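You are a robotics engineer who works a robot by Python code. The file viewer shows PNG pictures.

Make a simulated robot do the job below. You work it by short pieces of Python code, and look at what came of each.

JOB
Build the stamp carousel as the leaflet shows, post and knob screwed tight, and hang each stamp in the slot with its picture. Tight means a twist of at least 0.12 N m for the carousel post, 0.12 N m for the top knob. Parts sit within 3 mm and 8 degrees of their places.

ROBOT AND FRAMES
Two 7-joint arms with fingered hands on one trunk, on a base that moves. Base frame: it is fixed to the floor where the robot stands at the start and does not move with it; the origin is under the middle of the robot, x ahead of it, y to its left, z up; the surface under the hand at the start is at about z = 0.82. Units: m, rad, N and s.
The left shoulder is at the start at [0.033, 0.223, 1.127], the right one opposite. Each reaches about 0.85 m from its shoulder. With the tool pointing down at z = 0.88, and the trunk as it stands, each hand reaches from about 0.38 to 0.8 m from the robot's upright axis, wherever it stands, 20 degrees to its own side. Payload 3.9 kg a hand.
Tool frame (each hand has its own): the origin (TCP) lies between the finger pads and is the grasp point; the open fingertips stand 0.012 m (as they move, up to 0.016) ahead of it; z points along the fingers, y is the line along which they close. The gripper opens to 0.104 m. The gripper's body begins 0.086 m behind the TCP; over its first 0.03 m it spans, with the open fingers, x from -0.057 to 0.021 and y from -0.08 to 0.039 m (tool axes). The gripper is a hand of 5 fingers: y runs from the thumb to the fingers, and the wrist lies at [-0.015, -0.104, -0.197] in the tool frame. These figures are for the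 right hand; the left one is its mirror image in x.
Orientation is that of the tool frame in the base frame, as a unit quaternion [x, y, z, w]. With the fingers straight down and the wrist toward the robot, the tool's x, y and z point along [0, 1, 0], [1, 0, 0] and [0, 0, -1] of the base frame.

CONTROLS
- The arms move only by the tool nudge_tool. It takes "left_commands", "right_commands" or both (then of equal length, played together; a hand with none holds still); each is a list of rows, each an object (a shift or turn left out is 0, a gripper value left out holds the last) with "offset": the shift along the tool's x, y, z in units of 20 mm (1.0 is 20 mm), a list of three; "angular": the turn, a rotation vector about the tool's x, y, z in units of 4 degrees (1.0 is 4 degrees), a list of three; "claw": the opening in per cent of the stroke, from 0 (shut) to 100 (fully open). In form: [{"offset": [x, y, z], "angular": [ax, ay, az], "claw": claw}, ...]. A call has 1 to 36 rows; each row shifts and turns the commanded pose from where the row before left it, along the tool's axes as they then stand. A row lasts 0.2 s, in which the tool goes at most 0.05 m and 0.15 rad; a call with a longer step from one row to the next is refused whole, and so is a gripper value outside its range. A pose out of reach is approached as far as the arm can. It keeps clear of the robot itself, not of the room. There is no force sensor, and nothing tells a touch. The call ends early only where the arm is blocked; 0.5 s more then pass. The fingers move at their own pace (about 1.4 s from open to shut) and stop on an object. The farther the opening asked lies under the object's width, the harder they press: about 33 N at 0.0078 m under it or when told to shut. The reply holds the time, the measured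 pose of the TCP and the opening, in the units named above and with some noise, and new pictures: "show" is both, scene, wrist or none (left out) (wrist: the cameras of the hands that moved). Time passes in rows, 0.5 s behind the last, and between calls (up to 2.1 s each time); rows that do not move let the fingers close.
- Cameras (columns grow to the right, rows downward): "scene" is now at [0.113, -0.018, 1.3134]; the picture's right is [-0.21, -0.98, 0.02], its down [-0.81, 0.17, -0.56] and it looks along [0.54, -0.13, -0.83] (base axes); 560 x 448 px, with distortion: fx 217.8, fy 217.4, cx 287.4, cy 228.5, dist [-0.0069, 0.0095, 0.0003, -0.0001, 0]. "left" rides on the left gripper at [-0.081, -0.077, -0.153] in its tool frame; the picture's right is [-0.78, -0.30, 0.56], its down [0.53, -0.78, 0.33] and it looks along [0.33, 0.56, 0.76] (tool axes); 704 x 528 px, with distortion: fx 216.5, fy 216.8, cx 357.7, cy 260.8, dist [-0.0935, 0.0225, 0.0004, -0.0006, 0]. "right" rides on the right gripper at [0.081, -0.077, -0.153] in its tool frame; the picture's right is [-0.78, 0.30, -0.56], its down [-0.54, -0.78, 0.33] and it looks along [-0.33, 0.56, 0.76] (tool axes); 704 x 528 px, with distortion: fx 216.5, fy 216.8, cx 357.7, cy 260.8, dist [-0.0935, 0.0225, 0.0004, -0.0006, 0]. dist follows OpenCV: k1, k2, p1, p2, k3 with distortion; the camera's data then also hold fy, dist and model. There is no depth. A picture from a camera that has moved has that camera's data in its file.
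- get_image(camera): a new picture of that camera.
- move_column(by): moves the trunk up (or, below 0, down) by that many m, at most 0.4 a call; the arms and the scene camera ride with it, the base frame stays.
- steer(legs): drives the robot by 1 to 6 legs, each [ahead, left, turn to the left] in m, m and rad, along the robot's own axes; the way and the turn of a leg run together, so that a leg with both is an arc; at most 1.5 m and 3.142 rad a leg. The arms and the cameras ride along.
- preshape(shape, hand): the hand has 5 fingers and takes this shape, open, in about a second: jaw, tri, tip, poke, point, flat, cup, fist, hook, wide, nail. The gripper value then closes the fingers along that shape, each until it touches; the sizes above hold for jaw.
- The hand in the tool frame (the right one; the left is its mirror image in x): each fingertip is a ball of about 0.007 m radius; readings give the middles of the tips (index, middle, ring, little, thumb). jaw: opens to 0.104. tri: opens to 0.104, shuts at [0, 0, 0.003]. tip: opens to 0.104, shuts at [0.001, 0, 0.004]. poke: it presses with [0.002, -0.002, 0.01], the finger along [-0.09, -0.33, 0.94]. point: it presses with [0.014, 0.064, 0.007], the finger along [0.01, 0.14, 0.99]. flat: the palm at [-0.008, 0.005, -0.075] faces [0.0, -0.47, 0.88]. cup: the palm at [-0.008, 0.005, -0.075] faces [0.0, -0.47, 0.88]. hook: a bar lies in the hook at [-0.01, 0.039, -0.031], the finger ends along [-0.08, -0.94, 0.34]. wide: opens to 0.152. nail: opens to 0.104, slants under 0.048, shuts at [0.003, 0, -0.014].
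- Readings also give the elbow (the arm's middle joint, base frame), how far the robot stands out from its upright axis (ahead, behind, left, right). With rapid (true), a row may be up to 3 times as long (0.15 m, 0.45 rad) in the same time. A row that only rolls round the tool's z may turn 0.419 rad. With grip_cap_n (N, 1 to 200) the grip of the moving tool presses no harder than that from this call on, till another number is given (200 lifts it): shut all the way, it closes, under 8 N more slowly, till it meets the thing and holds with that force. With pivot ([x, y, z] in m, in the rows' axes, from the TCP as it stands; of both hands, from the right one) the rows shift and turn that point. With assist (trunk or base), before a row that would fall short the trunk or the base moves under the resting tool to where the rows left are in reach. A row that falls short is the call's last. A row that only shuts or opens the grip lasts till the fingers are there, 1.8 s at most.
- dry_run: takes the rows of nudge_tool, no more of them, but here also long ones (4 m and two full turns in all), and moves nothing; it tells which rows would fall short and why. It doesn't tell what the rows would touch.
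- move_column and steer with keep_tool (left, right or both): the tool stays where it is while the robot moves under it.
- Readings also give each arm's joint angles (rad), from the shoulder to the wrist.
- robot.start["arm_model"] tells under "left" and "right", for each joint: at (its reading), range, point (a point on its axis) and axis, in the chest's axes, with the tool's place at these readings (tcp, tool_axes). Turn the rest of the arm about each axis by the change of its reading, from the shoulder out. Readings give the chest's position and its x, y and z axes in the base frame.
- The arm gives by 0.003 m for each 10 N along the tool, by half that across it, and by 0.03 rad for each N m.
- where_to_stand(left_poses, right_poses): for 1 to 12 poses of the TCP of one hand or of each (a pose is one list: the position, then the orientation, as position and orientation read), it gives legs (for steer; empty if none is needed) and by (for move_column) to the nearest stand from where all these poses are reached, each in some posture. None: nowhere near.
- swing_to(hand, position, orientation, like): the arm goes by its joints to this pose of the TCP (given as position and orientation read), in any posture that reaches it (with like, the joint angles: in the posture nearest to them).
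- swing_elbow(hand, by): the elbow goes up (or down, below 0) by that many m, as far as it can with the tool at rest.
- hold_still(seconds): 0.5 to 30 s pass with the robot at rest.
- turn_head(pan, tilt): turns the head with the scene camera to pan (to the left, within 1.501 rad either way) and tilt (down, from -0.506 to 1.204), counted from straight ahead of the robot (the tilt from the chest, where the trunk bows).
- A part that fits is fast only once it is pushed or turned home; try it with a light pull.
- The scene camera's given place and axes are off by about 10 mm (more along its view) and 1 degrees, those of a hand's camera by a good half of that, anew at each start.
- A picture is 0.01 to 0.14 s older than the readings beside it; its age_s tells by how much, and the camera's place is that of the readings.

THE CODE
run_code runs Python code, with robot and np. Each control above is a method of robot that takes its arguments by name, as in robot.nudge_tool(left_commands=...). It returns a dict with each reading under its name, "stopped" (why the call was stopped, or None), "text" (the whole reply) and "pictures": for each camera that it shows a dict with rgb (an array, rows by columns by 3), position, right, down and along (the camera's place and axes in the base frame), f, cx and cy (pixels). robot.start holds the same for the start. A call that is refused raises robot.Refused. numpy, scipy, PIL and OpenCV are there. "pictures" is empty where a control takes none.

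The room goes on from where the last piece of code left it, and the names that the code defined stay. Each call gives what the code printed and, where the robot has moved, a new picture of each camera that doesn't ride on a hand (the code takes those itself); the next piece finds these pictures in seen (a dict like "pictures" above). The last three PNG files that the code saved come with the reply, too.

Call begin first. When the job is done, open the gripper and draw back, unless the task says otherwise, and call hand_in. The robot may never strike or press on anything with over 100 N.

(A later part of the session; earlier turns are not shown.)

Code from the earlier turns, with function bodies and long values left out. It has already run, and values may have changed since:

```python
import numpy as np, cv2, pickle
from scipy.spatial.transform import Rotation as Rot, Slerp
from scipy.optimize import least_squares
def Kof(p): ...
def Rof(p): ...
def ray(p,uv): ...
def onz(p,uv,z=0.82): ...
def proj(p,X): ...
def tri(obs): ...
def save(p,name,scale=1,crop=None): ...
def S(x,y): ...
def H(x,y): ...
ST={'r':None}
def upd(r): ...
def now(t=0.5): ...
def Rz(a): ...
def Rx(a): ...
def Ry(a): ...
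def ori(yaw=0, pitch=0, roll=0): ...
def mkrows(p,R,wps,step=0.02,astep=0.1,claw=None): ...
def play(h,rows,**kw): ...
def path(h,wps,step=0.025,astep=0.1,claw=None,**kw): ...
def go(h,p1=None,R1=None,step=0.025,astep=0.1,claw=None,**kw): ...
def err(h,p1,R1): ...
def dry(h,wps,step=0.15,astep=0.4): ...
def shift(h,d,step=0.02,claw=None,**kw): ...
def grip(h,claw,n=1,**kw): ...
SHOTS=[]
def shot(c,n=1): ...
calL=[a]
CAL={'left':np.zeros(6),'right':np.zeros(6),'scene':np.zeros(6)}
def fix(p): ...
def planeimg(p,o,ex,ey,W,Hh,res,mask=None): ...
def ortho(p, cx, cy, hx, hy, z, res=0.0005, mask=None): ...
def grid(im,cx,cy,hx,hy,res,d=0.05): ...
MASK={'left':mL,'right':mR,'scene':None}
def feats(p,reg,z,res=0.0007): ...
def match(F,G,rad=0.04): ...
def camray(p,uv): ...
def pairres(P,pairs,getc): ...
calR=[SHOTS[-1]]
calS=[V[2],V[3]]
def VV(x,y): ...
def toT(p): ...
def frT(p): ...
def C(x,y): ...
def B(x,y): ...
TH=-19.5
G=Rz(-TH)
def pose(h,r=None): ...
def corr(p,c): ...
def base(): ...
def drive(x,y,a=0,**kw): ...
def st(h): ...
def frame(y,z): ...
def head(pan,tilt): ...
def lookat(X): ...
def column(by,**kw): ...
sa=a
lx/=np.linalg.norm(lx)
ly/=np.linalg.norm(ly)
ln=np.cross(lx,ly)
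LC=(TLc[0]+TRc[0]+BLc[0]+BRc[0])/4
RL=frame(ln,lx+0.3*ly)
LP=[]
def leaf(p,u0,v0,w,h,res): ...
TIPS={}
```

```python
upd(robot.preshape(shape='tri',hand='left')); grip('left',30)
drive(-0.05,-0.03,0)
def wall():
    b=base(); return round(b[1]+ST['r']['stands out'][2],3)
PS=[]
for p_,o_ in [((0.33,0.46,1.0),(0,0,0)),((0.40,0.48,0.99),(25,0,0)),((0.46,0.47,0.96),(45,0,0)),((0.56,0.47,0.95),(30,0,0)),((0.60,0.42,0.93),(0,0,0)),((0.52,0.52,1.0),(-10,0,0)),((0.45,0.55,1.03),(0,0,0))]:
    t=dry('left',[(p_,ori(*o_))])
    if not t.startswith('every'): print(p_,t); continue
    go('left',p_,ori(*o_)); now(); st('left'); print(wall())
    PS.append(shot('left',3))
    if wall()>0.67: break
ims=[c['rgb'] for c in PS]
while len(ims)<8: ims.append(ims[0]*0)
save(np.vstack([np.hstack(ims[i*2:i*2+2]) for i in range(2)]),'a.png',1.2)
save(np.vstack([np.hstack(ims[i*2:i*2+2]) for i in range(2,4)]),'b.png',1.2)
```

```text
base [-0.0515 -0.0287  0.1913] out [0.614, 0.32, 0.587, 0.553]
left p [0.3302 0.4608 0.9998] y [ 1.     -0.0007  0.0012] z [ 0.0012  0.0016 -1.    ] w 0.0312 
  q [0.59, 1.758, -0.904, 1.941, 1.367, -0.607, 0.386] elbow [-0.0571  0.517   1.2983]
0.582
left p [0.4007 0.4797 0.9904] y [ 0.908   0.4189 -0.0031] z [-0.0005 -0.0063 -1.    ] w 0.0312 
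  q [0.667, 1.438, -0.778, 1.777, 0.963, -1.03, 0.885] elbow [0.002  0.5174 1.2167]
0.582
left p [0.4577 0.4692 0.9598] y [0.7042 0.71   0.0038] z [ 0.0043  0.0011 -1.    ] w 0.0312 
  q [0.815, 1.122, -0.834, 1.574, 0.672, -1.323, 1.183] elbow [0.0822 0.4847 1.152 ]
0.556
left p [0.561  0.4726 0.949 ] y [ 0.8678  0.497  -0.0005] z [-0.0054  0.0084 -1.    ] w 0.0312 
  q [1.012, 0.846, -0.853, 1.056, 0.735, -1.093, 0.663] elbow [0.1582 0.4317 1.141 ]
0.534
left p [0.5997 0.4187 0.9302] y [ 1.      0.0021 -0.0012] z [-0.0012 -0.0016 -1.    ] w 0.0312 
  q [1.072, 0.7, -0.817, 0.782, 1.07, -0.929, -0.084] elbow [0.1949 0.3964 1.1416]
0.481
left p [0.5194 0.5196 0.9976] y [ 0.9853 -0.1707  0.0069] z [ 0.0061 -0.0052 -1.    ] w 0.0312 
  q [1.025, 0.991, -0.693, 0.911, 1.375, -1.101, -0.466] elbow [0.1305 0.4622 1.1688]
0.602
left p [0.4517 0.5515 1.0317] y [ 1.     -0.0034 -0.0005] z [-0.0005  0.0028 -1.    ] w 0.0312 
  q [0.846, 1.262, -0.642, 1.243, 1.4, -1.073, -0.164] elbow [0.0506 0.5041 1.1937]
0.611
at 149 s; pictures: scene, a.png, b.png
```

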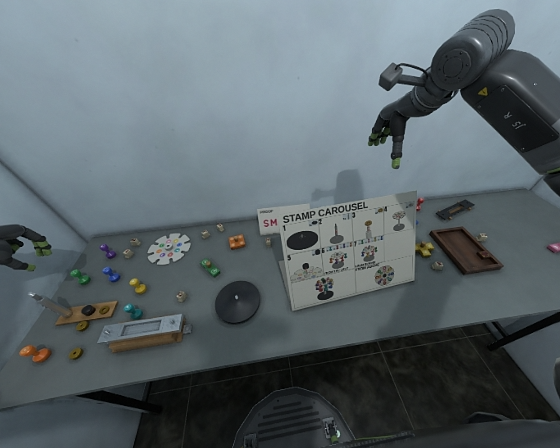

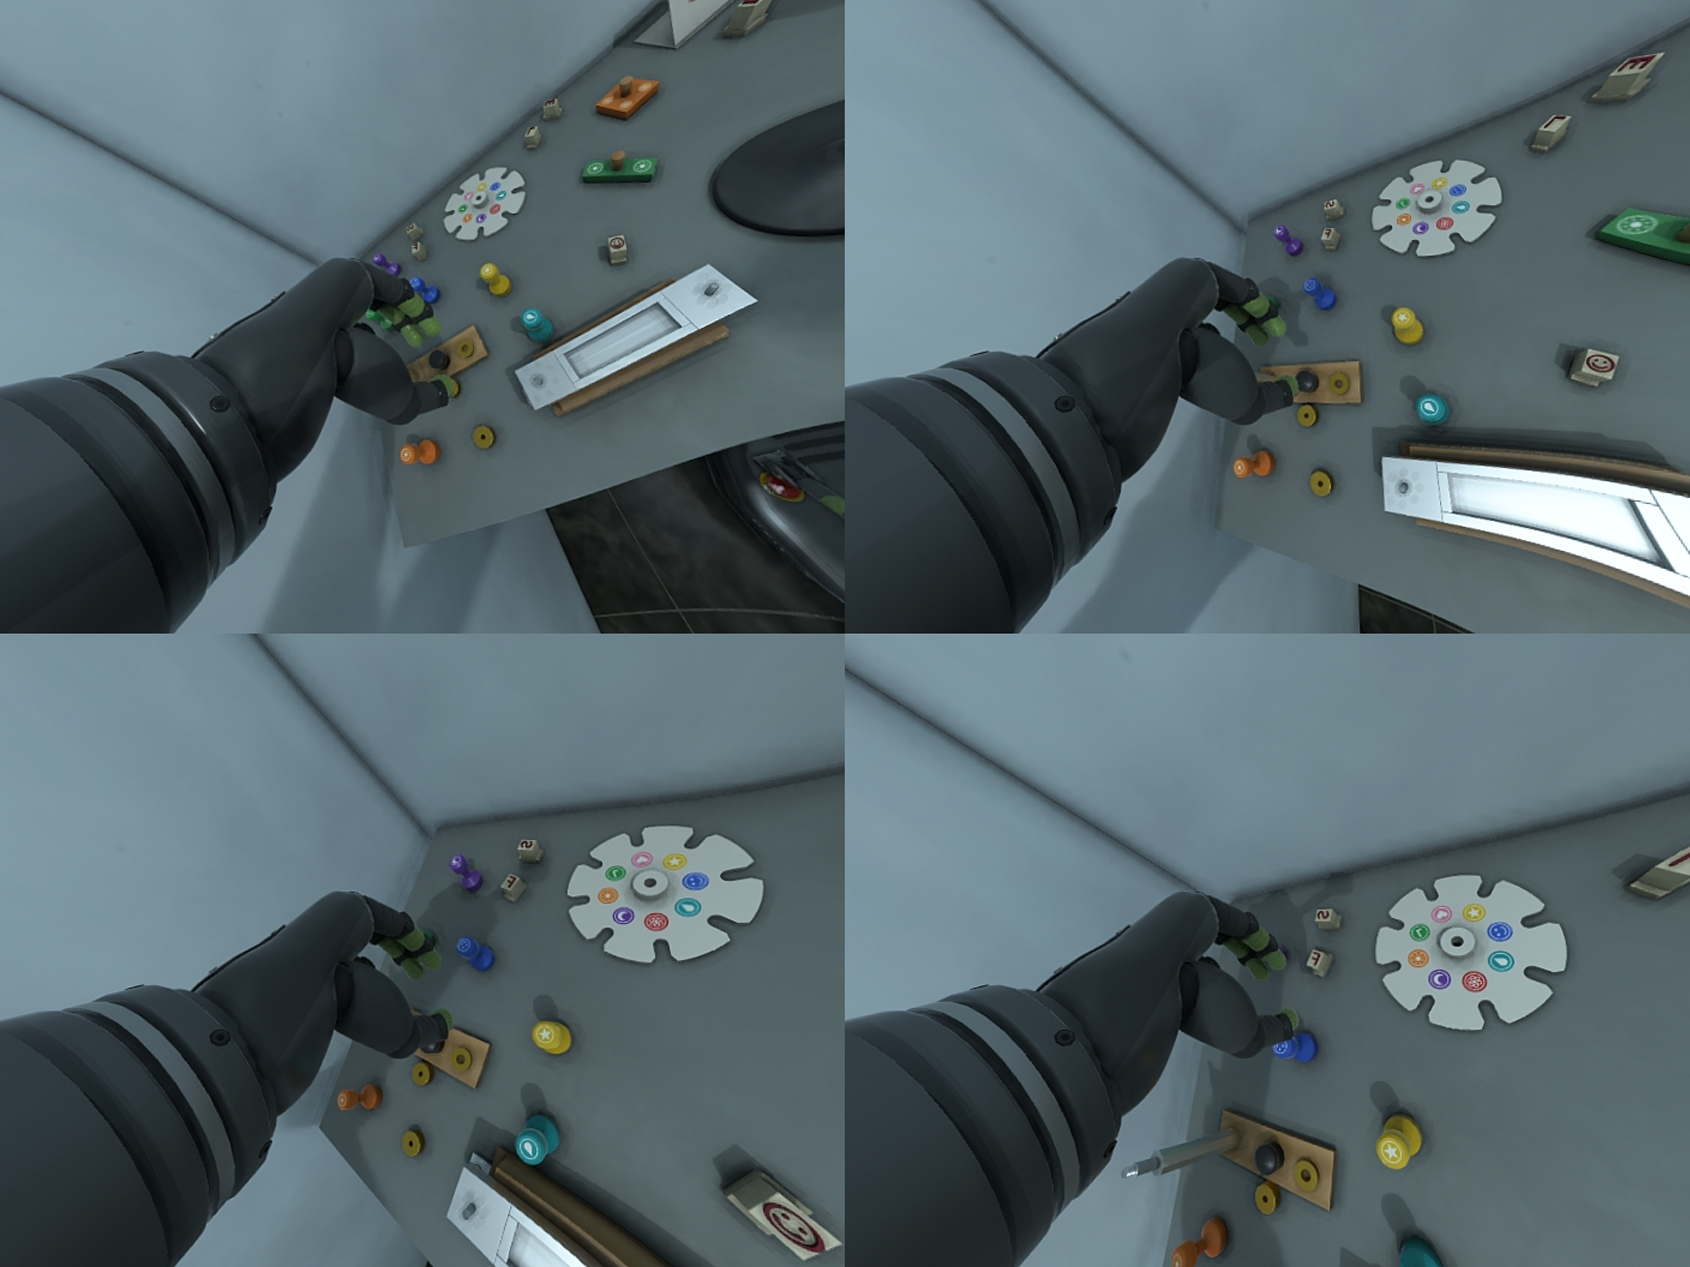

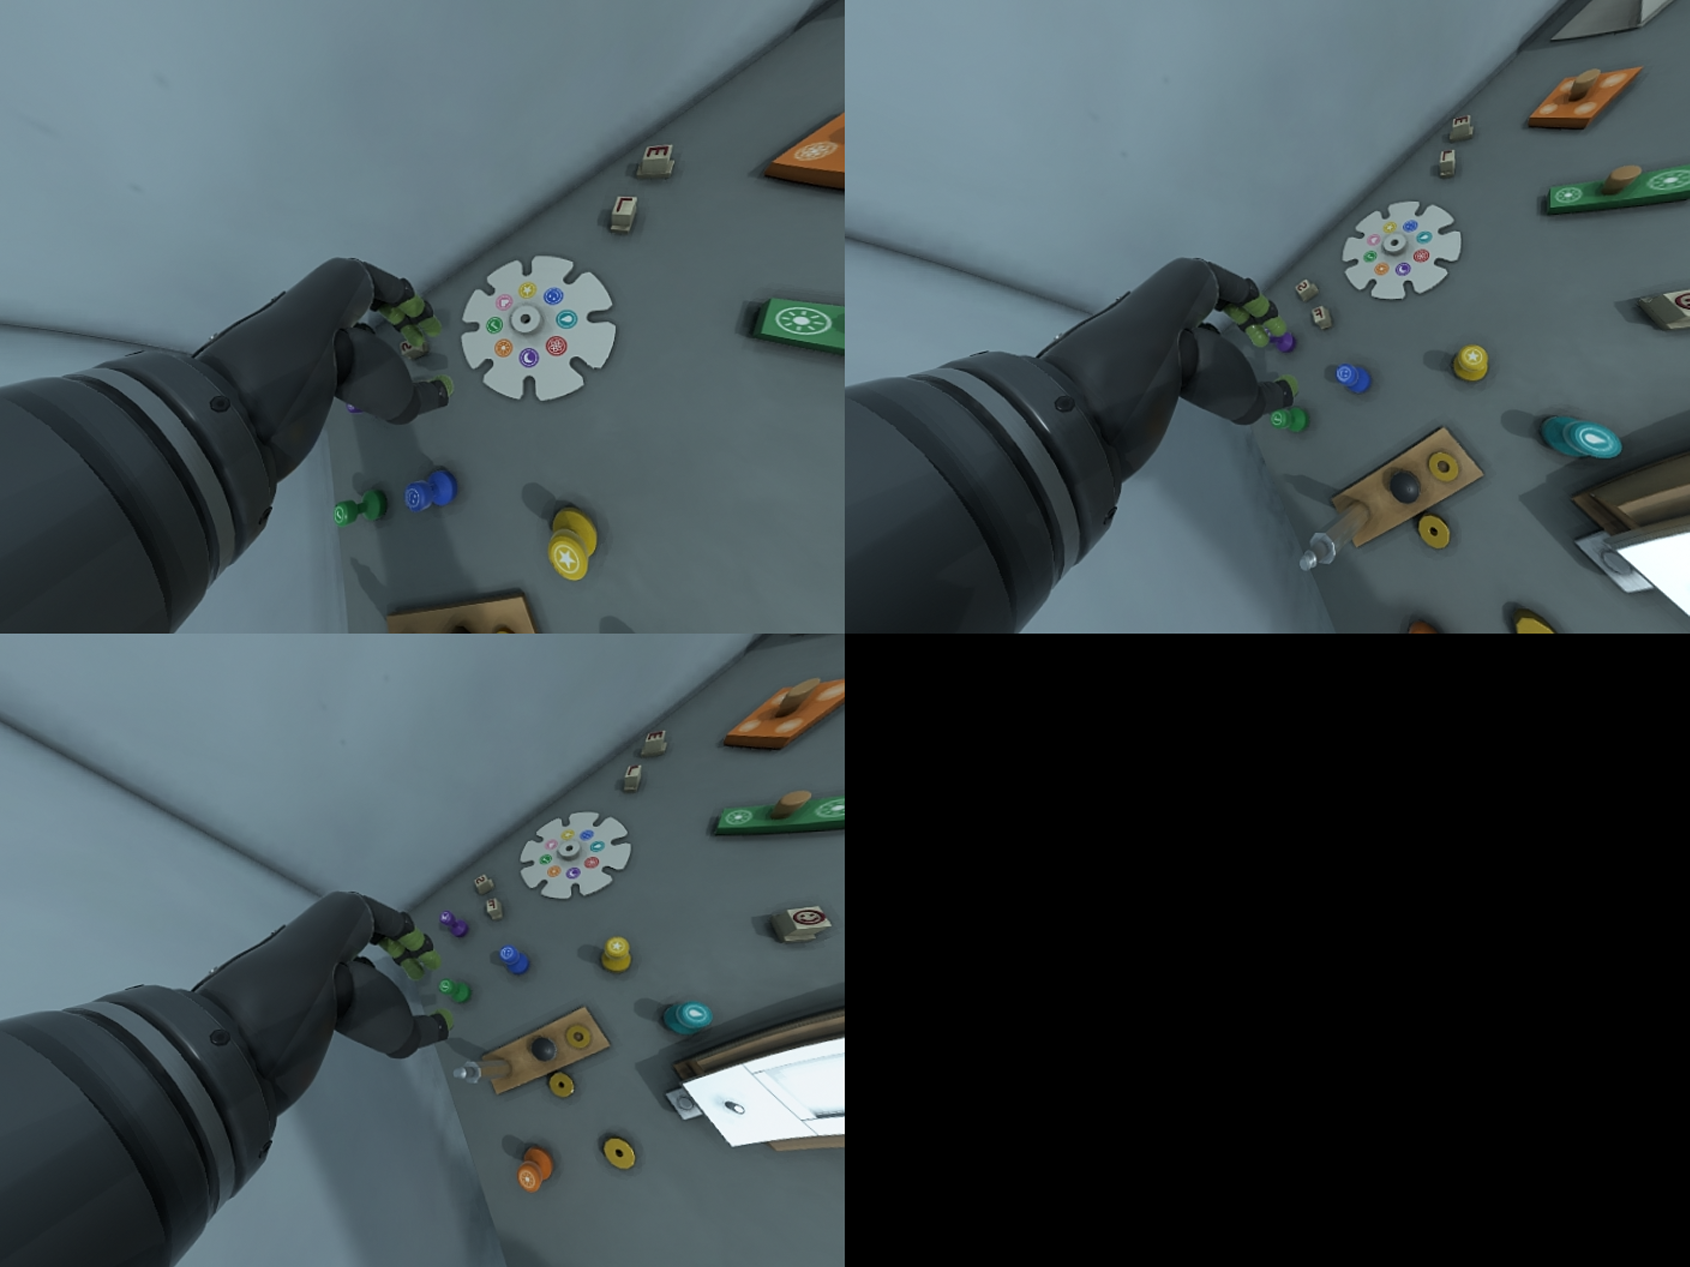

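```python
lib5=r'''
def vframe(p,X):
    d=np.array(X,float)-p['position']; d/=np.linalg.norm(d)
    ex=np.cross(d,[0,0,1.]); ex/=np.linalg.norm(ex); ey=np.cross(d,ex); return ex,ey,d
def vproj(p,X,w,h,res,Q):
    ex,ey,d=vframe(p,X); Q=np.array(Q,float).reshape(-1,3)-p['position']; D=np.linalg.norm(np.array(X)-p['position'])
    s=D/(Q@d); return np.c_[(Q@ex*s+w/2)/res,(Q@ey*s+h/2)/res]
def vback(p,X,w,h,res,uv):
    ex,ey,d=vframe(p,X); return proj(p,np.array(X)+ex*(uv[0]*res-w/2)+ey*(uv[1]*res-h/2))
def circ(c,r,ax=(0,0,1),n=60):
    ax=np.array(ax,float); ax/=np.linalg.norm(ax); e1=np.cross(ax,[0,1,0.01]); e1/=np.linalg.norm(e1); e2=np.cross(ax,e1)
    t=np.linspace(0,2*np.pi,n); return np.array(c)+r*(np.cos(t)[:,None]*e1+np.sin(t)[:,None]*e2)
def rings(x,y,rz): return [circ((x,y,z),r) for r,z in rz]
def vview(p,X,w,h,res,curves=(),gain=1.3,col=(255,40,40)):
    ex,ey,d=vframe(p,X)
    im=planeimg(p,np.array(X)-ex*w/2-ey*h/2,ex,ey,int(round(w/res)),int(round(h/res)),res)[0]
    im=np.clip(255*(im/255.)**(1/gain),0,255).astype(np.uint8)
    for c in curves:
        uv=vproj(p,X,w,h,res,c)
        if len(uv)>8:
            for q in uv[::2]: cv2.circle(im,(int(round(q[0])),int(round(q[1]))),1,col,-1)
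        else: cv2.polylines(im,[np.round(uv*8).astype(np.int32)],False,col,1,cv2.LINE_AA,3)
    cv2.putText(im,'%d %s el%d az%d'%(p['id'],p['cam'][0],np.degrees(np.arcsin(-d[2])),np.degrees(np.arctan2(d[1],d[0]))),(3,14),0,0.45,(255,255,0),1)
    return im
def sheet(ps,X,w,h,res,curves=(),name='a.png',cols=None,gain=1.3):
    ims=[vview(p,X,w,h,res,curves,gain) for p in ps]; cols=cols or len(ims)
    while len(ims)%cols: ims.append(ims[0]*0)
    save(np.vstack([np.hstack(ims[i:i+cols]) for i in range(0,len(ims),cols)]),name)
    ST['sheet',name]=(ps,np.array(X,float),w,h,res,cols)
def click(name,x,y):
    ps,X,w,h,res,cols=ST['sheet',name]; W=int(round(w/res));Hh=int(round(h/res))
    p=ps[int(y//Hh)*cols+int(x//W)]; return p,vback(p,X,w,h,res,(x%W,y%Hh))
def ctri(name,pts): return tri([click(name,*q) for q in pts])
def visible(p,X):
    c=(np.array(X)-p['position'])@Rof(p)
    if c[2]<0.02: return False
    u,v=proj(p,X); Hh,W=p['rgb'].shape[:2]
    if not(8<u<W-8 and 8<v<Hh-8): return False
    m=MASK[p['cam']]; return True if m is None else bool(m[int(v),int(u)])
'''
open('lib5.py','w').write(lib5); exec(lib5)
print(tri([(PS[3],((1126-845)/1.2,(1172-633)/1.2)),(PS[5],((1305-845)/1.2,566/1.2)),(PS[6],(459/1.2,(1073-633)/1.2))]))
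X=(0.405,0.602,0.89)
ps=[PS[3],PS[5],calL[8],calL[6],calR[2],calR[4],calS[2]]
sheet(ps,X,0.05,0.2,0.0002,name='a.png')
ps=[PS[1],PS[3],PS[5],PS[6],calL[2],calR[3]]
sheet(ps,(0.395,0.525,0.82),0.11,0.09,0.0002,name='b.png',cols=3)
```

```text
(array([0.4031, 0.5887, 0.9602]), [2.15, 1.81, 2.16])
at 149 s; pictures: a.png, b.png
```

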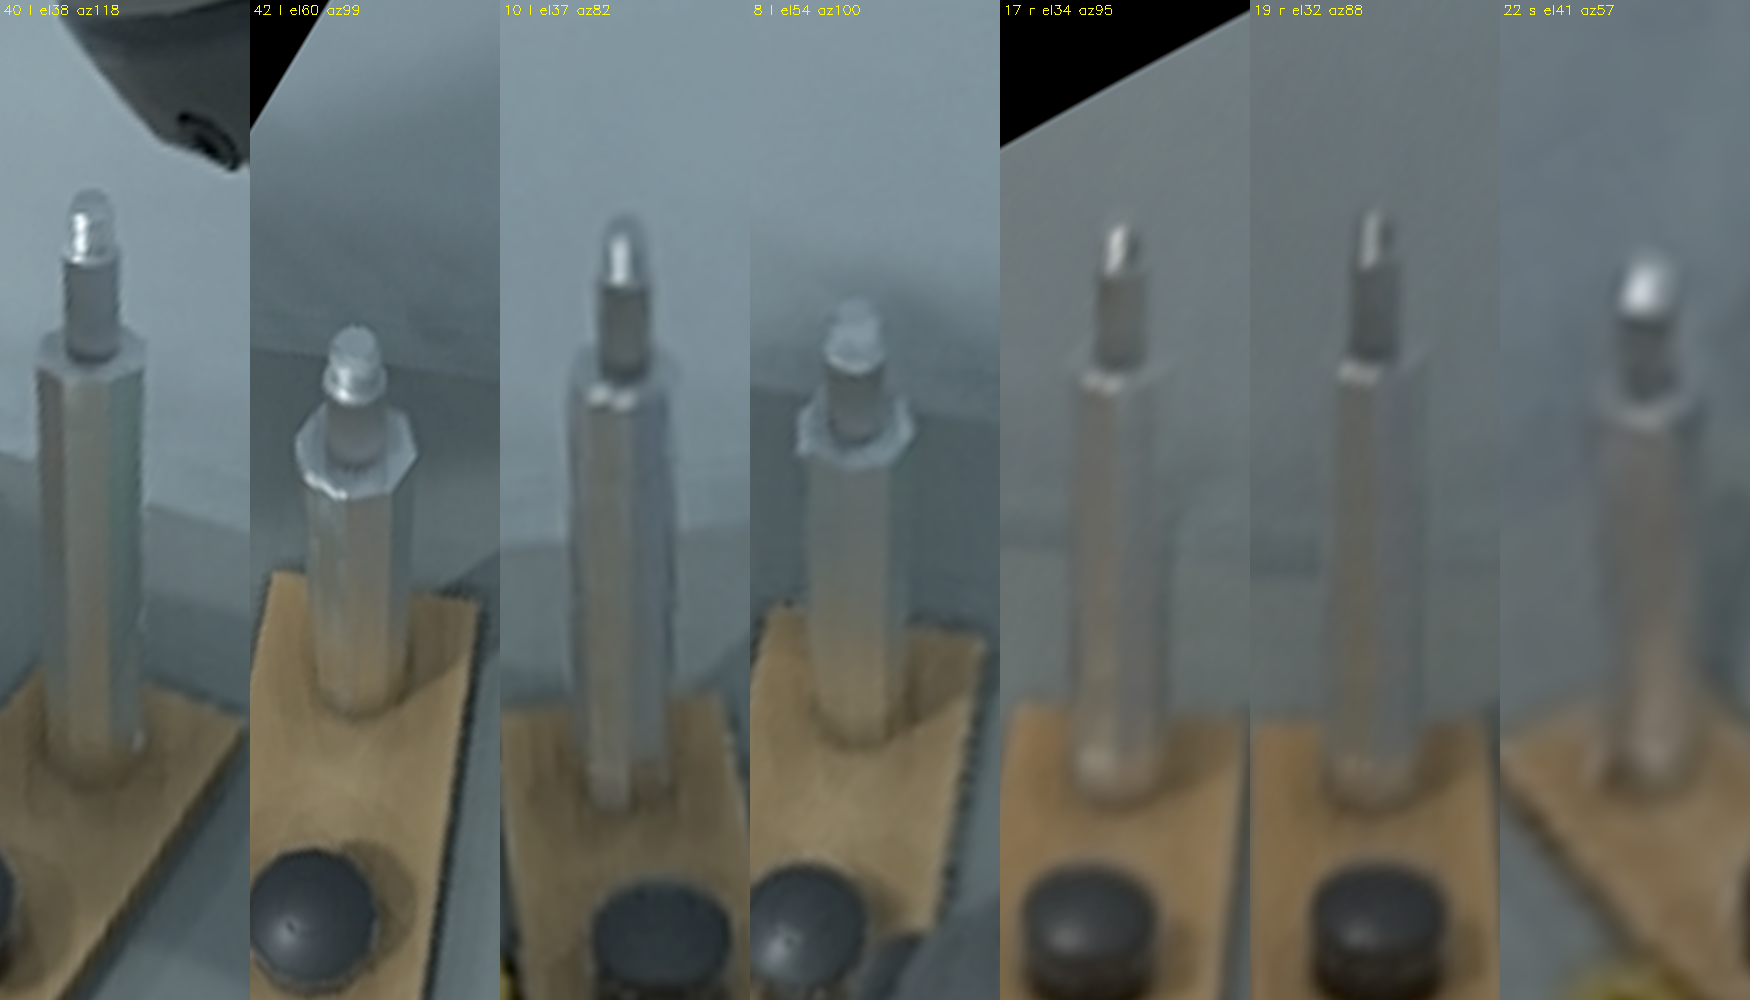

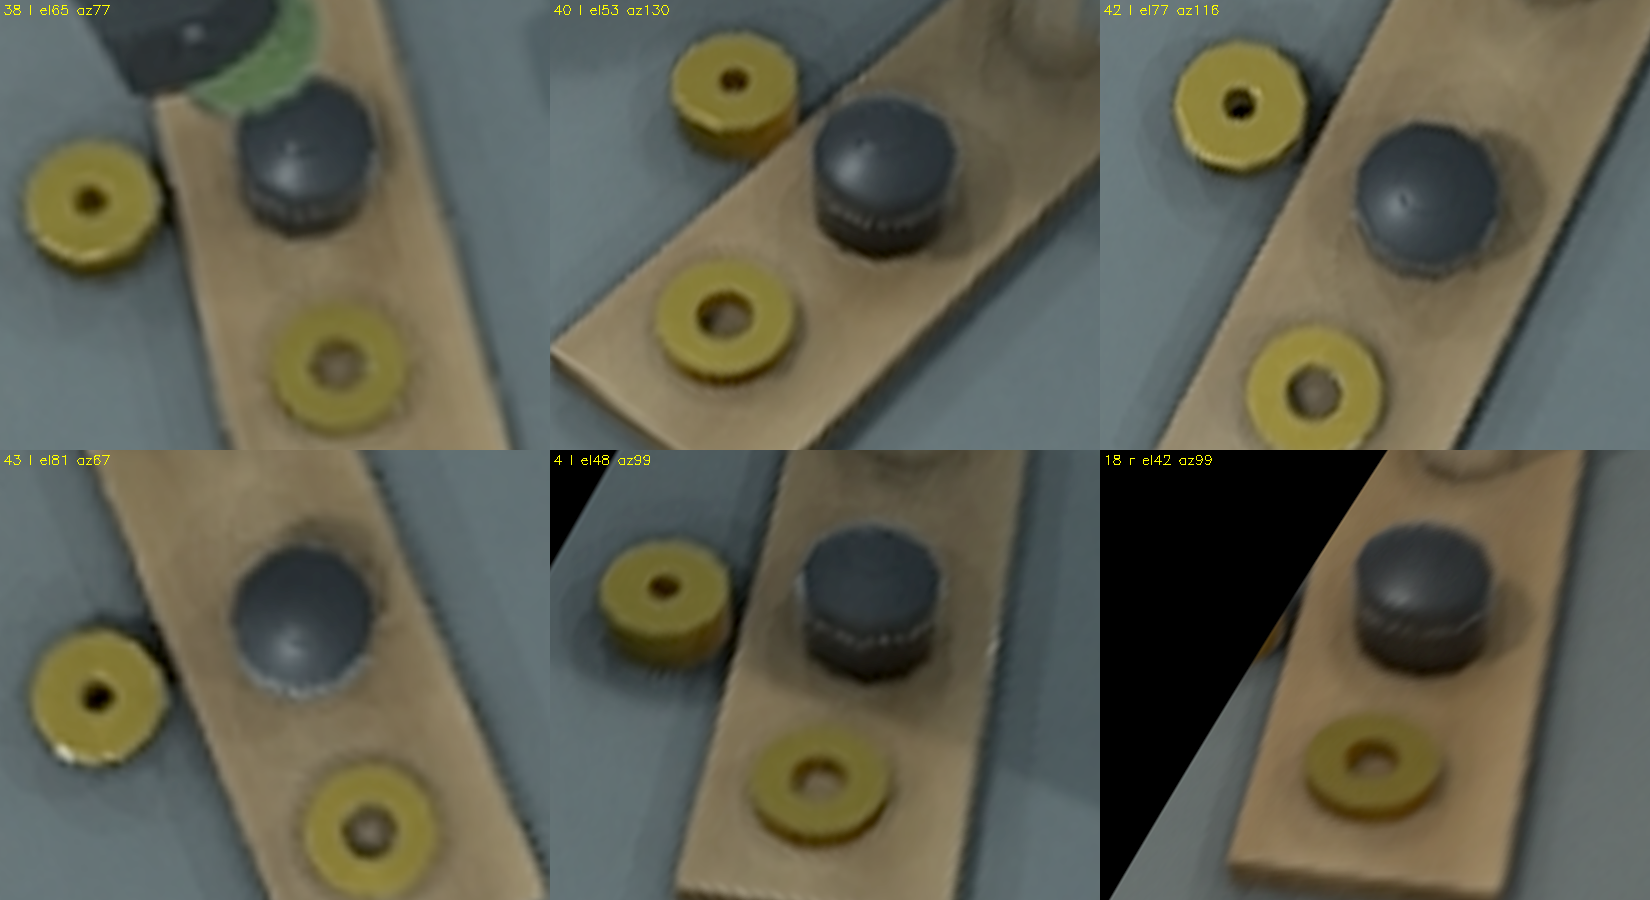

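```python
lib6=r'''
OFF={0:np.zeros(3)}; ST['ep']=0
def GT(off=None):
    off=OFF[ST['ep']] if off is None else off
    return Rz(-TH+np.degrees(off[2])),np.array([off[0],off[1],0])
def toT(p):
    A,t=GT(); return A@np.array(p,float)+t
def frT(p):
    A,t=GT(); return A.T@(np.array(p,float)-t)
def pose(h,r=None):
    r=r or ST['r']; A,t=GT()
    return A@np.array(r[h+'_position'],float)+t,A@Rot.from_quat(r[h+'_orientation']).as_matrix()
def corr(p,c,off=None):
    A,t=GT(OFF[p['ep']] if off is None else off)
    raw=p['raw']; R=A@Rof(raw)
    q=dict(p); R2=R@Rot.from_rotvec(c[3:6]).as_matrix()
    q['position']=A@raw['position']+t+R@c[:3]; q['right'],q['down'],q['along']=R2.T
    return q
def fix(p):
    p.setdefault('ep',ST['ep'])
    p.update(corr(p,CAL[p['cam']])); return p
def ppose(p,h):
    A,t=GT(OFF[p['ep']]); r=p['rd']
    return A@np.array(r[h+'_position'],float)+t,A@Rot.from_quat(r[h+'_orientation']).as_matrix()
def base():
    x,y,a=ST['r']['robot x, y, heading']; p=toT([x,y,0]); return np.array([p[0],p[1],np.degrees(a+OFF[ST['ep']][2])-TH])
def newep():
    e=max(OFF)+1; OFF[e]=OFF[ST['ep']].copy(); ST['ep']=e
def drive(x,y,a=0,**kw):
    b=base(); d=Rz(-b[2])@np.array([x-b[0],y-b[1],0]); legs=[]
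    if np.linalg.norm(d)>0.004: legs.append([float(d[0]),float(d[1]),0.0])
    if abs(a-b[2])>0.4: legs.append([0.0,0.0,float(np.radians(a-b[2]))])
    if legs:
        r=upd(robot.steer(legs=legs,**kw)); newep()
        if r['stopped']: print('STOPPED',r['stopped'])
    print('base',base(),'out',ST['r']['stands out'])
def st(h):
    r=ST['r'];p,R=pose(h)
    print(h,'p',p,'y',R[:,1],'z',R[:,2],'w',r[h+'_gripper_width'],'\n  q',r[h+'_joint angles'],'elbow',toT(r[h+'_elbow']))
REG=(0.47,0.28,0.28,0.42)
def landmarks(P,reg=REG,z=0.818):
    F=[feats(p,reg,z) for p in P]; tr={}
    for i in range(len(P)):
        for j in range(len(P)):
            if i!=j:
                for a,b in match(F[i],F[j]): tr.setdefault((i,a),[]).append((j,b))
    LM=[dict(F=F[i],X=np.full((len(F[i]['uv']),3),np.nan)) for i in range(len(P))]
    for (i,a),l in tr.items():
        if len(l)<4: continue
        obs=[(P[i],F[i]['uv'][a])]+[(P[j],F[j]['uv'][b]) for j,b in l]
        X,e=tri(obs); k=[o for o,ee in zip(obs,e) if ee<1.0]
        if len(k)<5 or e[0]>1.0: continue
        X,e=tri(k)
        if max(e)<0.9 and abs(X[2]-0.82)<0.02: LM[i]['X'][a]=X
    return LM
MOVED=[]
def corrs(p,LM,reg=REG,z=0.818):
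    f=feats(p,reg,z); d={}
    for l in LM:
        for a,b in match(f,l['F'],0.05):
            X=l['X'][b]
            if np.isfinite(X[0]) and all(np.hypot(X[0]-m[0],X[1]-m[1])>m[2] for m in MOVED): d.setdefault(a,[]).append(X)
    ks=list(d); return f['uv'][ks].reshape(-1,2),np.array([np.median(d[k],0) for k in ks]).reshape(-1,3)
def localize(ps,LM_=None):
    cs=[corrs(p,LM_ or LM) for p in ps]; ep=ps[0]['ep']
    def res(o): return np.concatenate([(proj(corr(p,CAL[p['cam']],o),X)-uv).ravel() for p,(uv,X) in zip(ps,cs) if len(X)])
    s=least_squares(res,OFF[ep],loss='soft_l1',f_scale=1.0,x_scale=0.01)
    s=least_squares(res,s.x,loss='cauchy',f_scale=0.5,x_scale=0.01)
    OFF[ep]=s.x.copy()
    for p in SHOTS:
        if p.get('ep')==ep: fix(p)
    print('loc',s.x,'n',[len(c[0]) for c in cs],'med',np.median(np.abs(res(s.x))).round(2))
'''
open('lib6.py','w').write(lib6); exec(lib6)
n0=sa['id']
for p in SHOTS:
    p['ep']=0 if p['id']<n0 else (1 if p['id']<TIPS['tri']['id'] else (2 if p['id']<PS[0]['id'] else 3))
OFF.update({1:np.zeros(3),2:np.zeros(3),3:np.zeros(3)}); ST['ep']=3
for p in SHOTS: fix(p)
LM=landmarks(calL+calR+calS[:3]); print([np.isfinite(l['X'][:,0]).sum() for l in LM])
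for p in PS:
    localize([p]); print('   shift at post', toT(G.T@np.array([0.4,0.6,0]))-np.array([0.4,0.6,0]))
localize(PS)
sheet([PS[3],PS[5],calL[8],calL[6],calR[2],calR[4],calS[2]],X,0.05,0.2,0.0002,name='a.png')
```

```text
[np.int64(70), np.int64(59), np.int64(36), np.int64(17), np.int64(61), np.int64(40), np.int64(60), np.int64(42), np.int64(61), np.int64(64), np.int64(81), np.int64(64), np.int64(65), np.int64(52), np.int64(71), np.int64(78), np.int64(52), np.int64(47), np.int64(55)]
loc [ 0.0024 -0.0002  0.0001] n [75] med 0.2
   shift at post [ 0.0023 -0.0002  0.    ]
loc [ 0.0007 -0.0005  0.0001] n [55] med 0.15
   shift at post [ 0.0006 -0.0004  0.    ]
loc [-0.0001 -0.0005 -0.0012] n [54] med 0.16
   shift at post [ 0.0007 -0.001   0.    ]
loc [-0.0014 -0.0018  0.0006] n [53] med 0.21
   shift at post [-0.0017 -0.0016  0.    ]
loc [-0.0018  0.0018 -0.0017] n [58] med 0.24
   shift at post [-0.0008  0.0011  0.    ]
loc [-0.0005 -0.0014  0.002 ] n [68] med 0.25
   shift at post [-0.0016 -0.0006  0.    ]
loc [ 0.0028 -0.0033  0.0042] n [72] med 0.26
   shift at post [ 0.0003 -0.0017  0.    ]
loc [ 0.001 -0.002  0.002] n [71, 63, 51, 59, 60, 65, 67] med 0.55
at 149 s; pictures: a.png
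```

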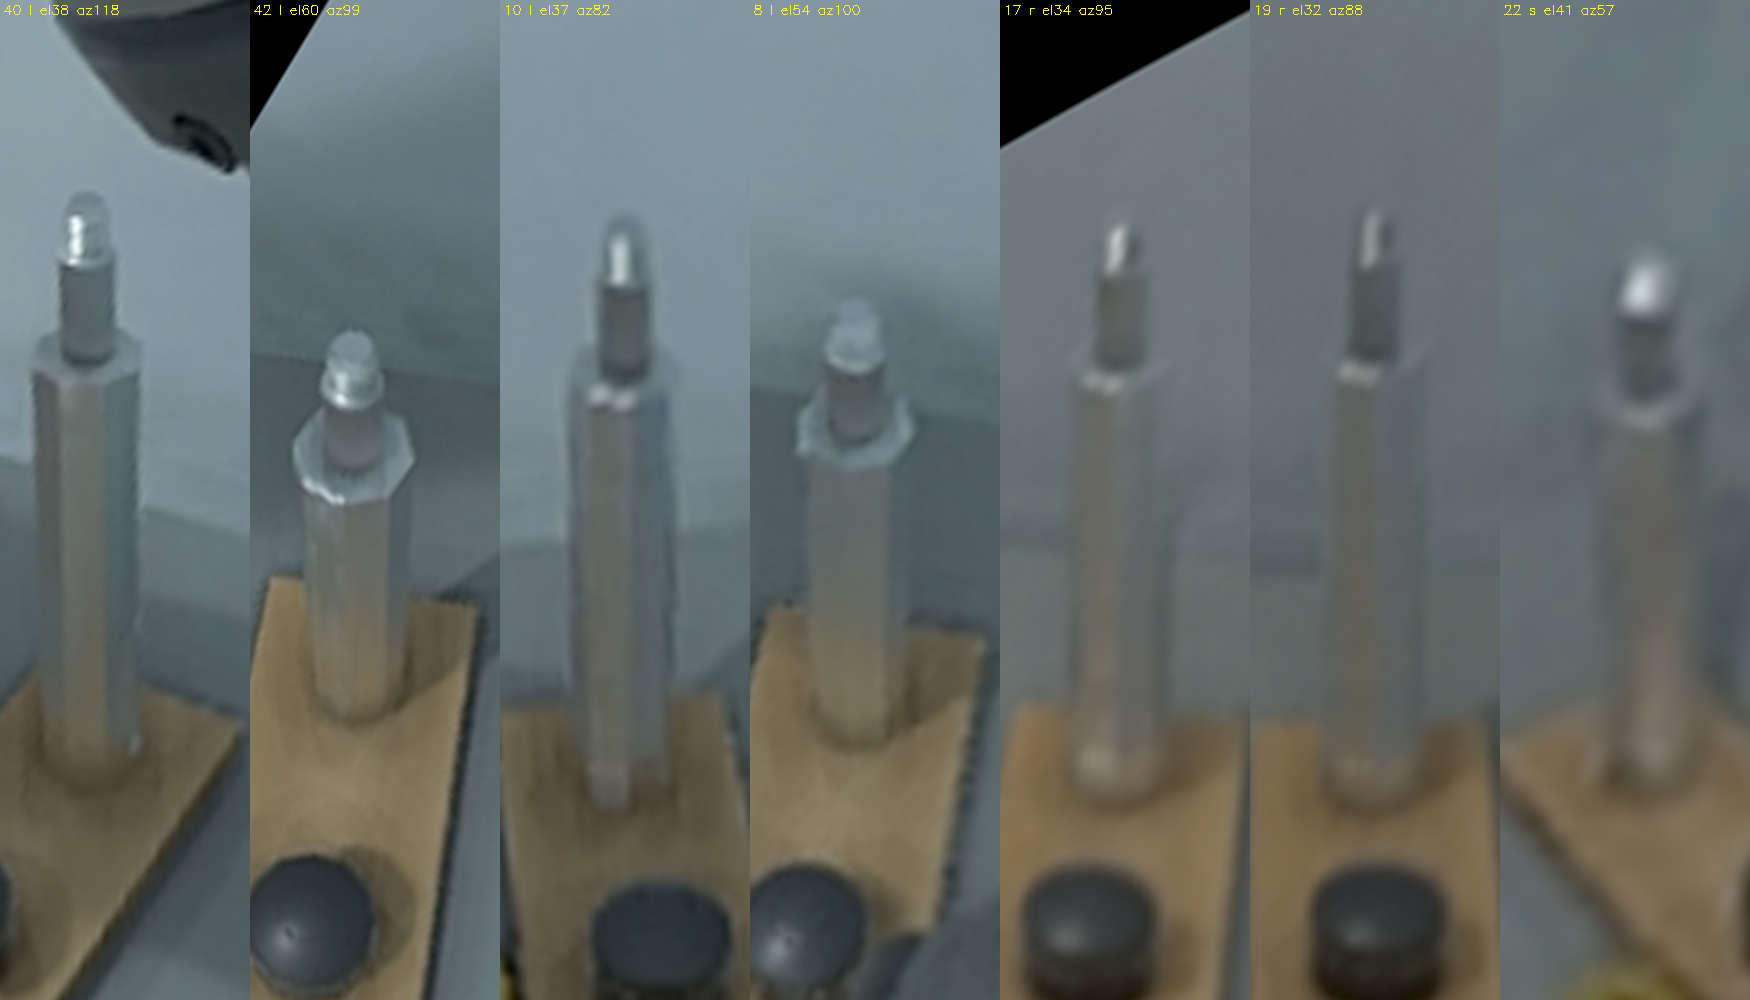

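```python
print('shoulder',ctri('a.png',[(87,351),(353,455),(624,370),(855,428),(1120,358),(1374,352),(1648,390)]))
print('top',ctri('a.png',[(86,206),(351,350),(625,229),(855,315)]))
print('spindle top',ctri('a.png',[(86,253),(352,384),(625,272),(855,352)]))
print('foot',ctri('a.png',[(92,757),(358,686),(627,785),(862,715),(1122,778),(1372,782)]))
print('washer',ctri('b.png',[(340,365),(726,314),(1314,392),(371,831),(820,778),(1372,759)]))
print('knob',ctri('b.png',[(306,144),(885,147),(1428,193),(303,612),(872,574),(1424,566)]))
ps=[p for p in calL+calR+calS if visible(p,(0.37,0.083,0.83))]
sheet(ps[:12],(0.37,0.083,0.83),0.05,0.06,0.0002,name='c.png',cols=6)
```

```text
shoulder (array([0.4036, 0.5892, 0.9305]), [1.71, 1.43, 0.38, 0.49, 1.18, 0.65, 0.63])
top (array([0.4037, 0.5891, 0.9607]), [1.25, 0.71, 0.43, 0.29])
spindle top (array([0.4037, 0.5886, 0.952 ]), [1.18, 0.64, 0.4, 0.37])
foot (array([0.4043, 0.587 , 0.8291]), [0.49, 0.76, 1.52, 0.29, 0.86, 0.84])
washer (array([0.4001, 0.489 , 0.8325]), [0.61, 1.48, 0.53, 0.41, 0.1, 0.53])
knob (array([0.4032, 0.5305, 0.8447]), [1.25, 1.46, 0.81, 0.27, 0.1, 0.58])
at 149 s; pictures: c.png
```

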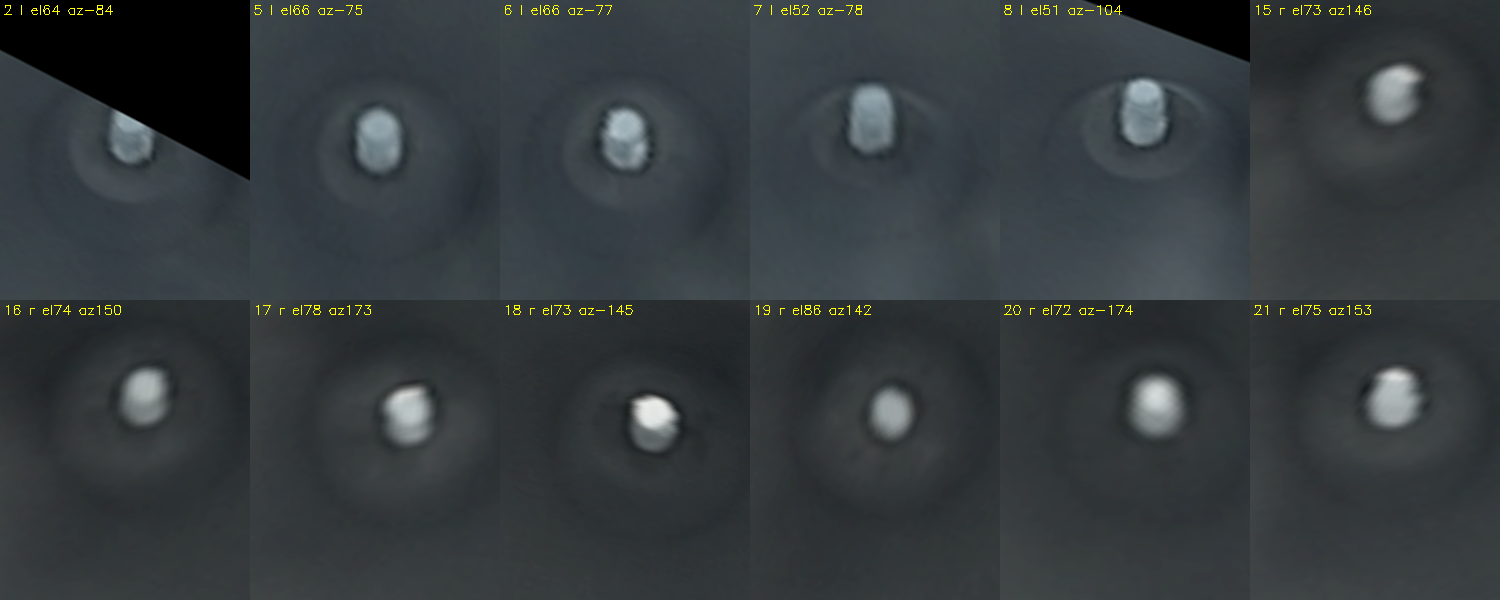

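```python
print('stud top',ctri('c.png',[(379,123),(625,123),(872,97),(1143,92),(1396,82),(146,385),(409,402),(654,411),(1157,390),(1395,385)]))
print('stud foot',ctri('c.png',[(132,146),(379,153),(626,152),(872,137),(1144,130),(1390,104),(142,407),(408,425),(654,432),(1157,415),(1392,407)]))
def settle(h,p1,R1,tol=0.0004,atol=0.25,n=3,**kw):
    for i in range(n):
        e,a=err(h,p1,R1)
        if np.linalg.norm(e)<tol*1000 and np.linalg.norm(a)<atol: break
        go(h,p1,R1,**kw)
    return err(h,p1,R1)
def tips(h,p=None):
    pp,R=pose(h) if p is None else ppose(p,h); r=ST['r'] if p is None else p['rd']
    return pp+np.array(r[h+'_fingertips'])@R.T
def tipcurves(p,h,r=0.007):
    return [circ(t,r,t-p['position'],30) for t in tips(h,p)]
def postm(x,y,zs): return rings(x,y,[(0.010,zs-0.1),(0.010,zs),(0.005,zs),(0.005,zs+0.021),(0.004,zs+0.031)])
R1=ori(20); P0=np.array([0.4037,0.589,0.99])
go('left',P0+[0,0,0.02],R1,claw=55); go('left',P0,R1); print(settle('left',P0,R1)); st('left'); print(wall())
a=shot('left',3); lookat((0.4,0.55,0.9)); s_=shot('scene',3)
sheet([a,s_],(0.4037,0.589,0.95),0.14,0.16,0.0002,postm(0.4037,0.589,0.9305)+tipcurves(a,'left'))
```

```text
stud top (array([0.3675, 0.0892, 0.8567]), [0.4, 1.05, 2.13, 2.82, 0.26, 0.4, 0.86, 1.78, 1.19, 1.29])
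stud foot (array([0.3677, 0.0888, 0.8434]), [0.71, 0.2, 0.73, 1.81, 0.85, 0.72, 0.6, 1.1, 1.54, 0.85, 0.97])
(array([ 1.0967, -2.3613, -0.4   ]), array([ 0.1098, -0.305 ,  0.1025]))
left p [0.4048 0.5866 0.9896] y [0.9391 0.3437 0.0057] z [ 0.0053  0.0019 -1.    ] w 0.0568 
  q [0.613, 1.443, -0.696, 1.403, 1.272, -0.845, 0.346] elbow [0.0013 0.5192 1.217 ]
0.65
at 154 s; pictures: scene, a.png
```

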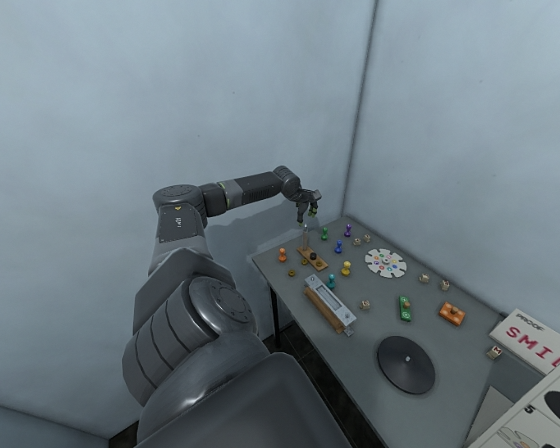

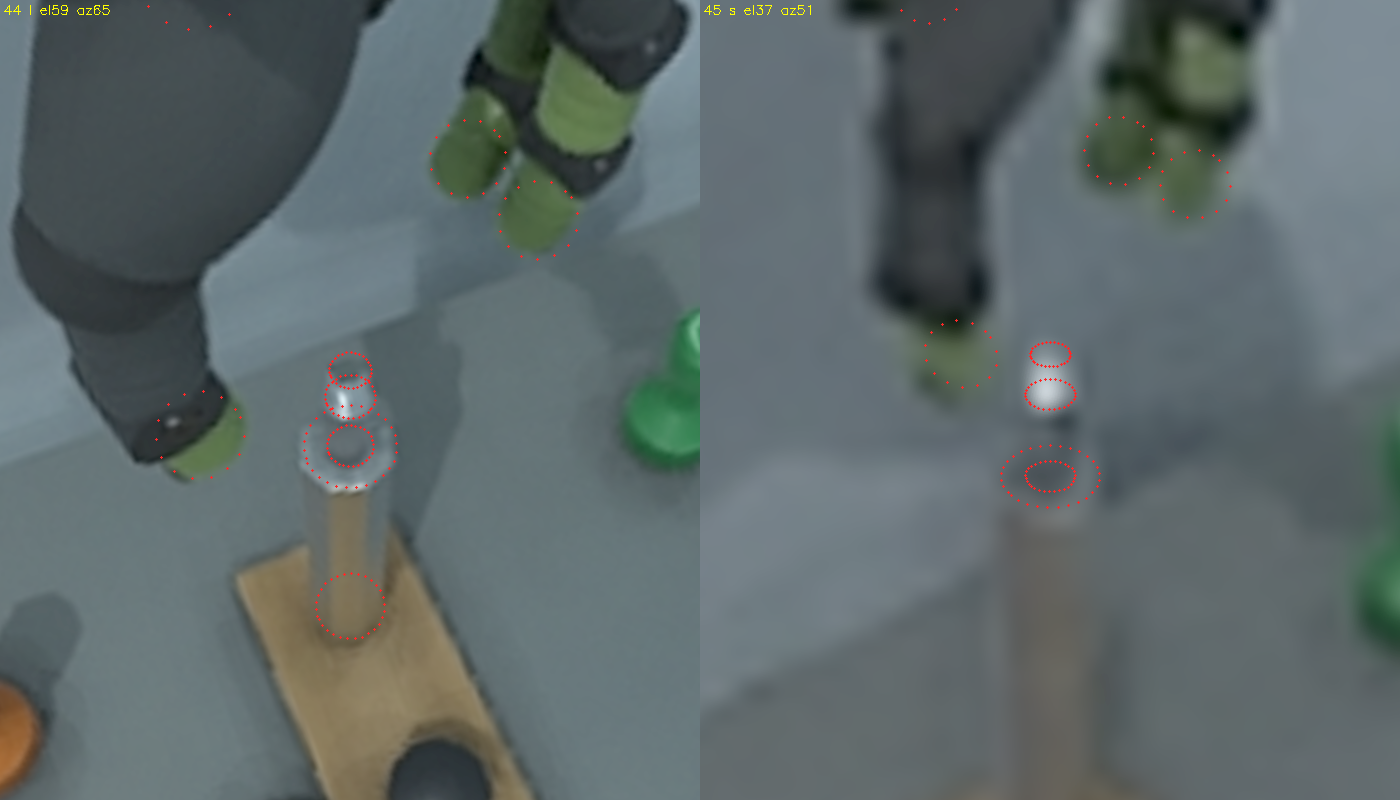

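```python
def E(): 
    e,a=err('left',P0,R1); return e.round(2),a.round(2),ST['r']['left_joint angles']
now(); print(E())
for i in range(2): play('left',[{'offset':[0,0,0]}]); print('zero',E())
for d in [(0,0.001,0)]*5+[(0,-0.001,0)]*5+[(0.001,0,0)]*3+[(-0.001,0,0)]*3:
    shift('left',d); print(d,E())
now(); print(E())
```

```text
(array([ 0.97, -2.3 , -0.1 ]), array([ 0.11, -0.3 ,  0.1 ]), [0.613, 1.445, -0.696, 1.403, 1.274, -0.846, 0.346])
zero (array([ 0.97, -2.3 , -0.1 ]), array([ 0.11, -0.3 ,  0.1 ]), [0.613, 1.445, -0.696, 1.403, 1.274, -0.846, 0.346])
zero (array([ 0.97, -2.3 , -0.1 ]), array([ 0.11, -0.3 ,  0.1 ]), [0.613, 1.445, -0.696, 1.403, 1.274, -0.846, 0.346])
(0, 0.001, 0) (array([0.25, 1.8 , 0.7 ]), array([ 0.11, -0.3 ,  0.1 ]), [0.613, 1.443, -0.696, 1.398, 1.278, -0.846, 0.337])
(0, 0.001, 0) (array([0.38, 1.74, 0.8 ]), array([ 0.11, -0.3 ,  0.1 ]), [0.614, 1.443, -0.695, 1.398, 1.278, -0.846, 0.337])
(0, 0.001, 0) (array([-0.21,  2.48, -1.  ]), array([ 0.11, -0.3 ,  0.1 ]), [0.614, 1.442, -0.695, 1.391, 1.281, -0.845, 0.33])
(0, 0.001, 0) (array([ 0.17,  2.62, -0.2 ]), array([ 0.11, -0.3 ,  0.1 ]), [0.613, 1.443, -0.695, 1.389, 1.285, -0.843, 0.326])
(0, 0.001, 0) (array([ 0.74,  4.31, -1.1 ]), array([ 0.11, -0.3 , -0.06]), [0.614, 1.44, -0.695, 1.382, 1.286, -0.845, 0.319])
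(0, -0.001, 0) (array([ 1.66,  2.62, -1.2 ]), array([ 0.21, -0.35,  0.1 ]), [0.614, 1.442, -0.695, 1.386, 1.285, -0.845, 0.325])
(0, -0.001, 0) (array([-0.49,  2.38, -0.8 ]), array([ 0.21, -0.35,  0.1 ]), [0.613, 1.445, -0.695, 1.393, 1.283, -0.843, 0.33])
(0, -0.001, 0) (array([ 0.38,  0.25, -0.2 ]), array([ 0.21, -0.35,  0.1 ]), [0.613, 1.443, -0.695, 1.396, 1.279, -0.846, 0.335])
(0, -0.001, 0) (array([ 0.66,  0.35, -1.  ]), array([ 0.21, -0.35,  0.1 ]), [0.611, 1.445, -0.696, 1.4, 1.278, -0.843, 0.339])
(0, -0.001, 0) (array([-0.86, -1.04, -0.1 ]), array([ 0.21, -0.35,  0.1 ]), [0.611, 1.447, -0.696, 1.403, 1.276, -0.845, 0.344])
(0.001, 0, 0) (array([ 1.36, -1.31, -0.4 ]), array([ 0.01, -0.26, -0.06]), [0.614, 1.442, -0.695, 1.401, 1.272, -0.85, 0.344])
(0.001, 0, 0) (array([ 2.02, -1.08, -0.3 ]), array([ 0.01, -0.51, -0.06]), [0.618, 1.438, -0.693, 1.4, 1.269, -0.853, 0.342])
(0.001, 0, 0) (array([ 3.97, -0.59, -0.2 ]), array([ 0.01, -0.51, -0.06]), [0.621, 1.433, -0.691, 1.391, 1.269, -0.855, 0.335])
(-0.001, 0, 0) (array([ 2.94, -1.28,  0.8 ]), array([ 0.01, -0.51, -0.06]), [0.62, 1.433, -0.691, 1.395, 1.267, -0.855, 0.339])
(-0.001, 0, 0) (array([ 0.87, -0.53, -0.6 ]), array([ 0.01, -0.51, -0.06]), [0.616, 1.438, -0.693, 1.398, 1.269, -0.85, 0.342])
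(-0.001, 0, 0) (array([ 0.85, -1.07,  0.3 ]), array([ 0.01, -0.51, -0.06]), [0.611, 1.445, -0.695, 1.405, 1.274, -0.846, 0.346])
(array([-0.2 , -0.81,  0.3 ]), array([ 0.01, -0.51, -0.06]), [0.611, 1.443, -0.695, 1.401, 1.272, -0.846, 0.344])
at 163 s; pictures: scene
```

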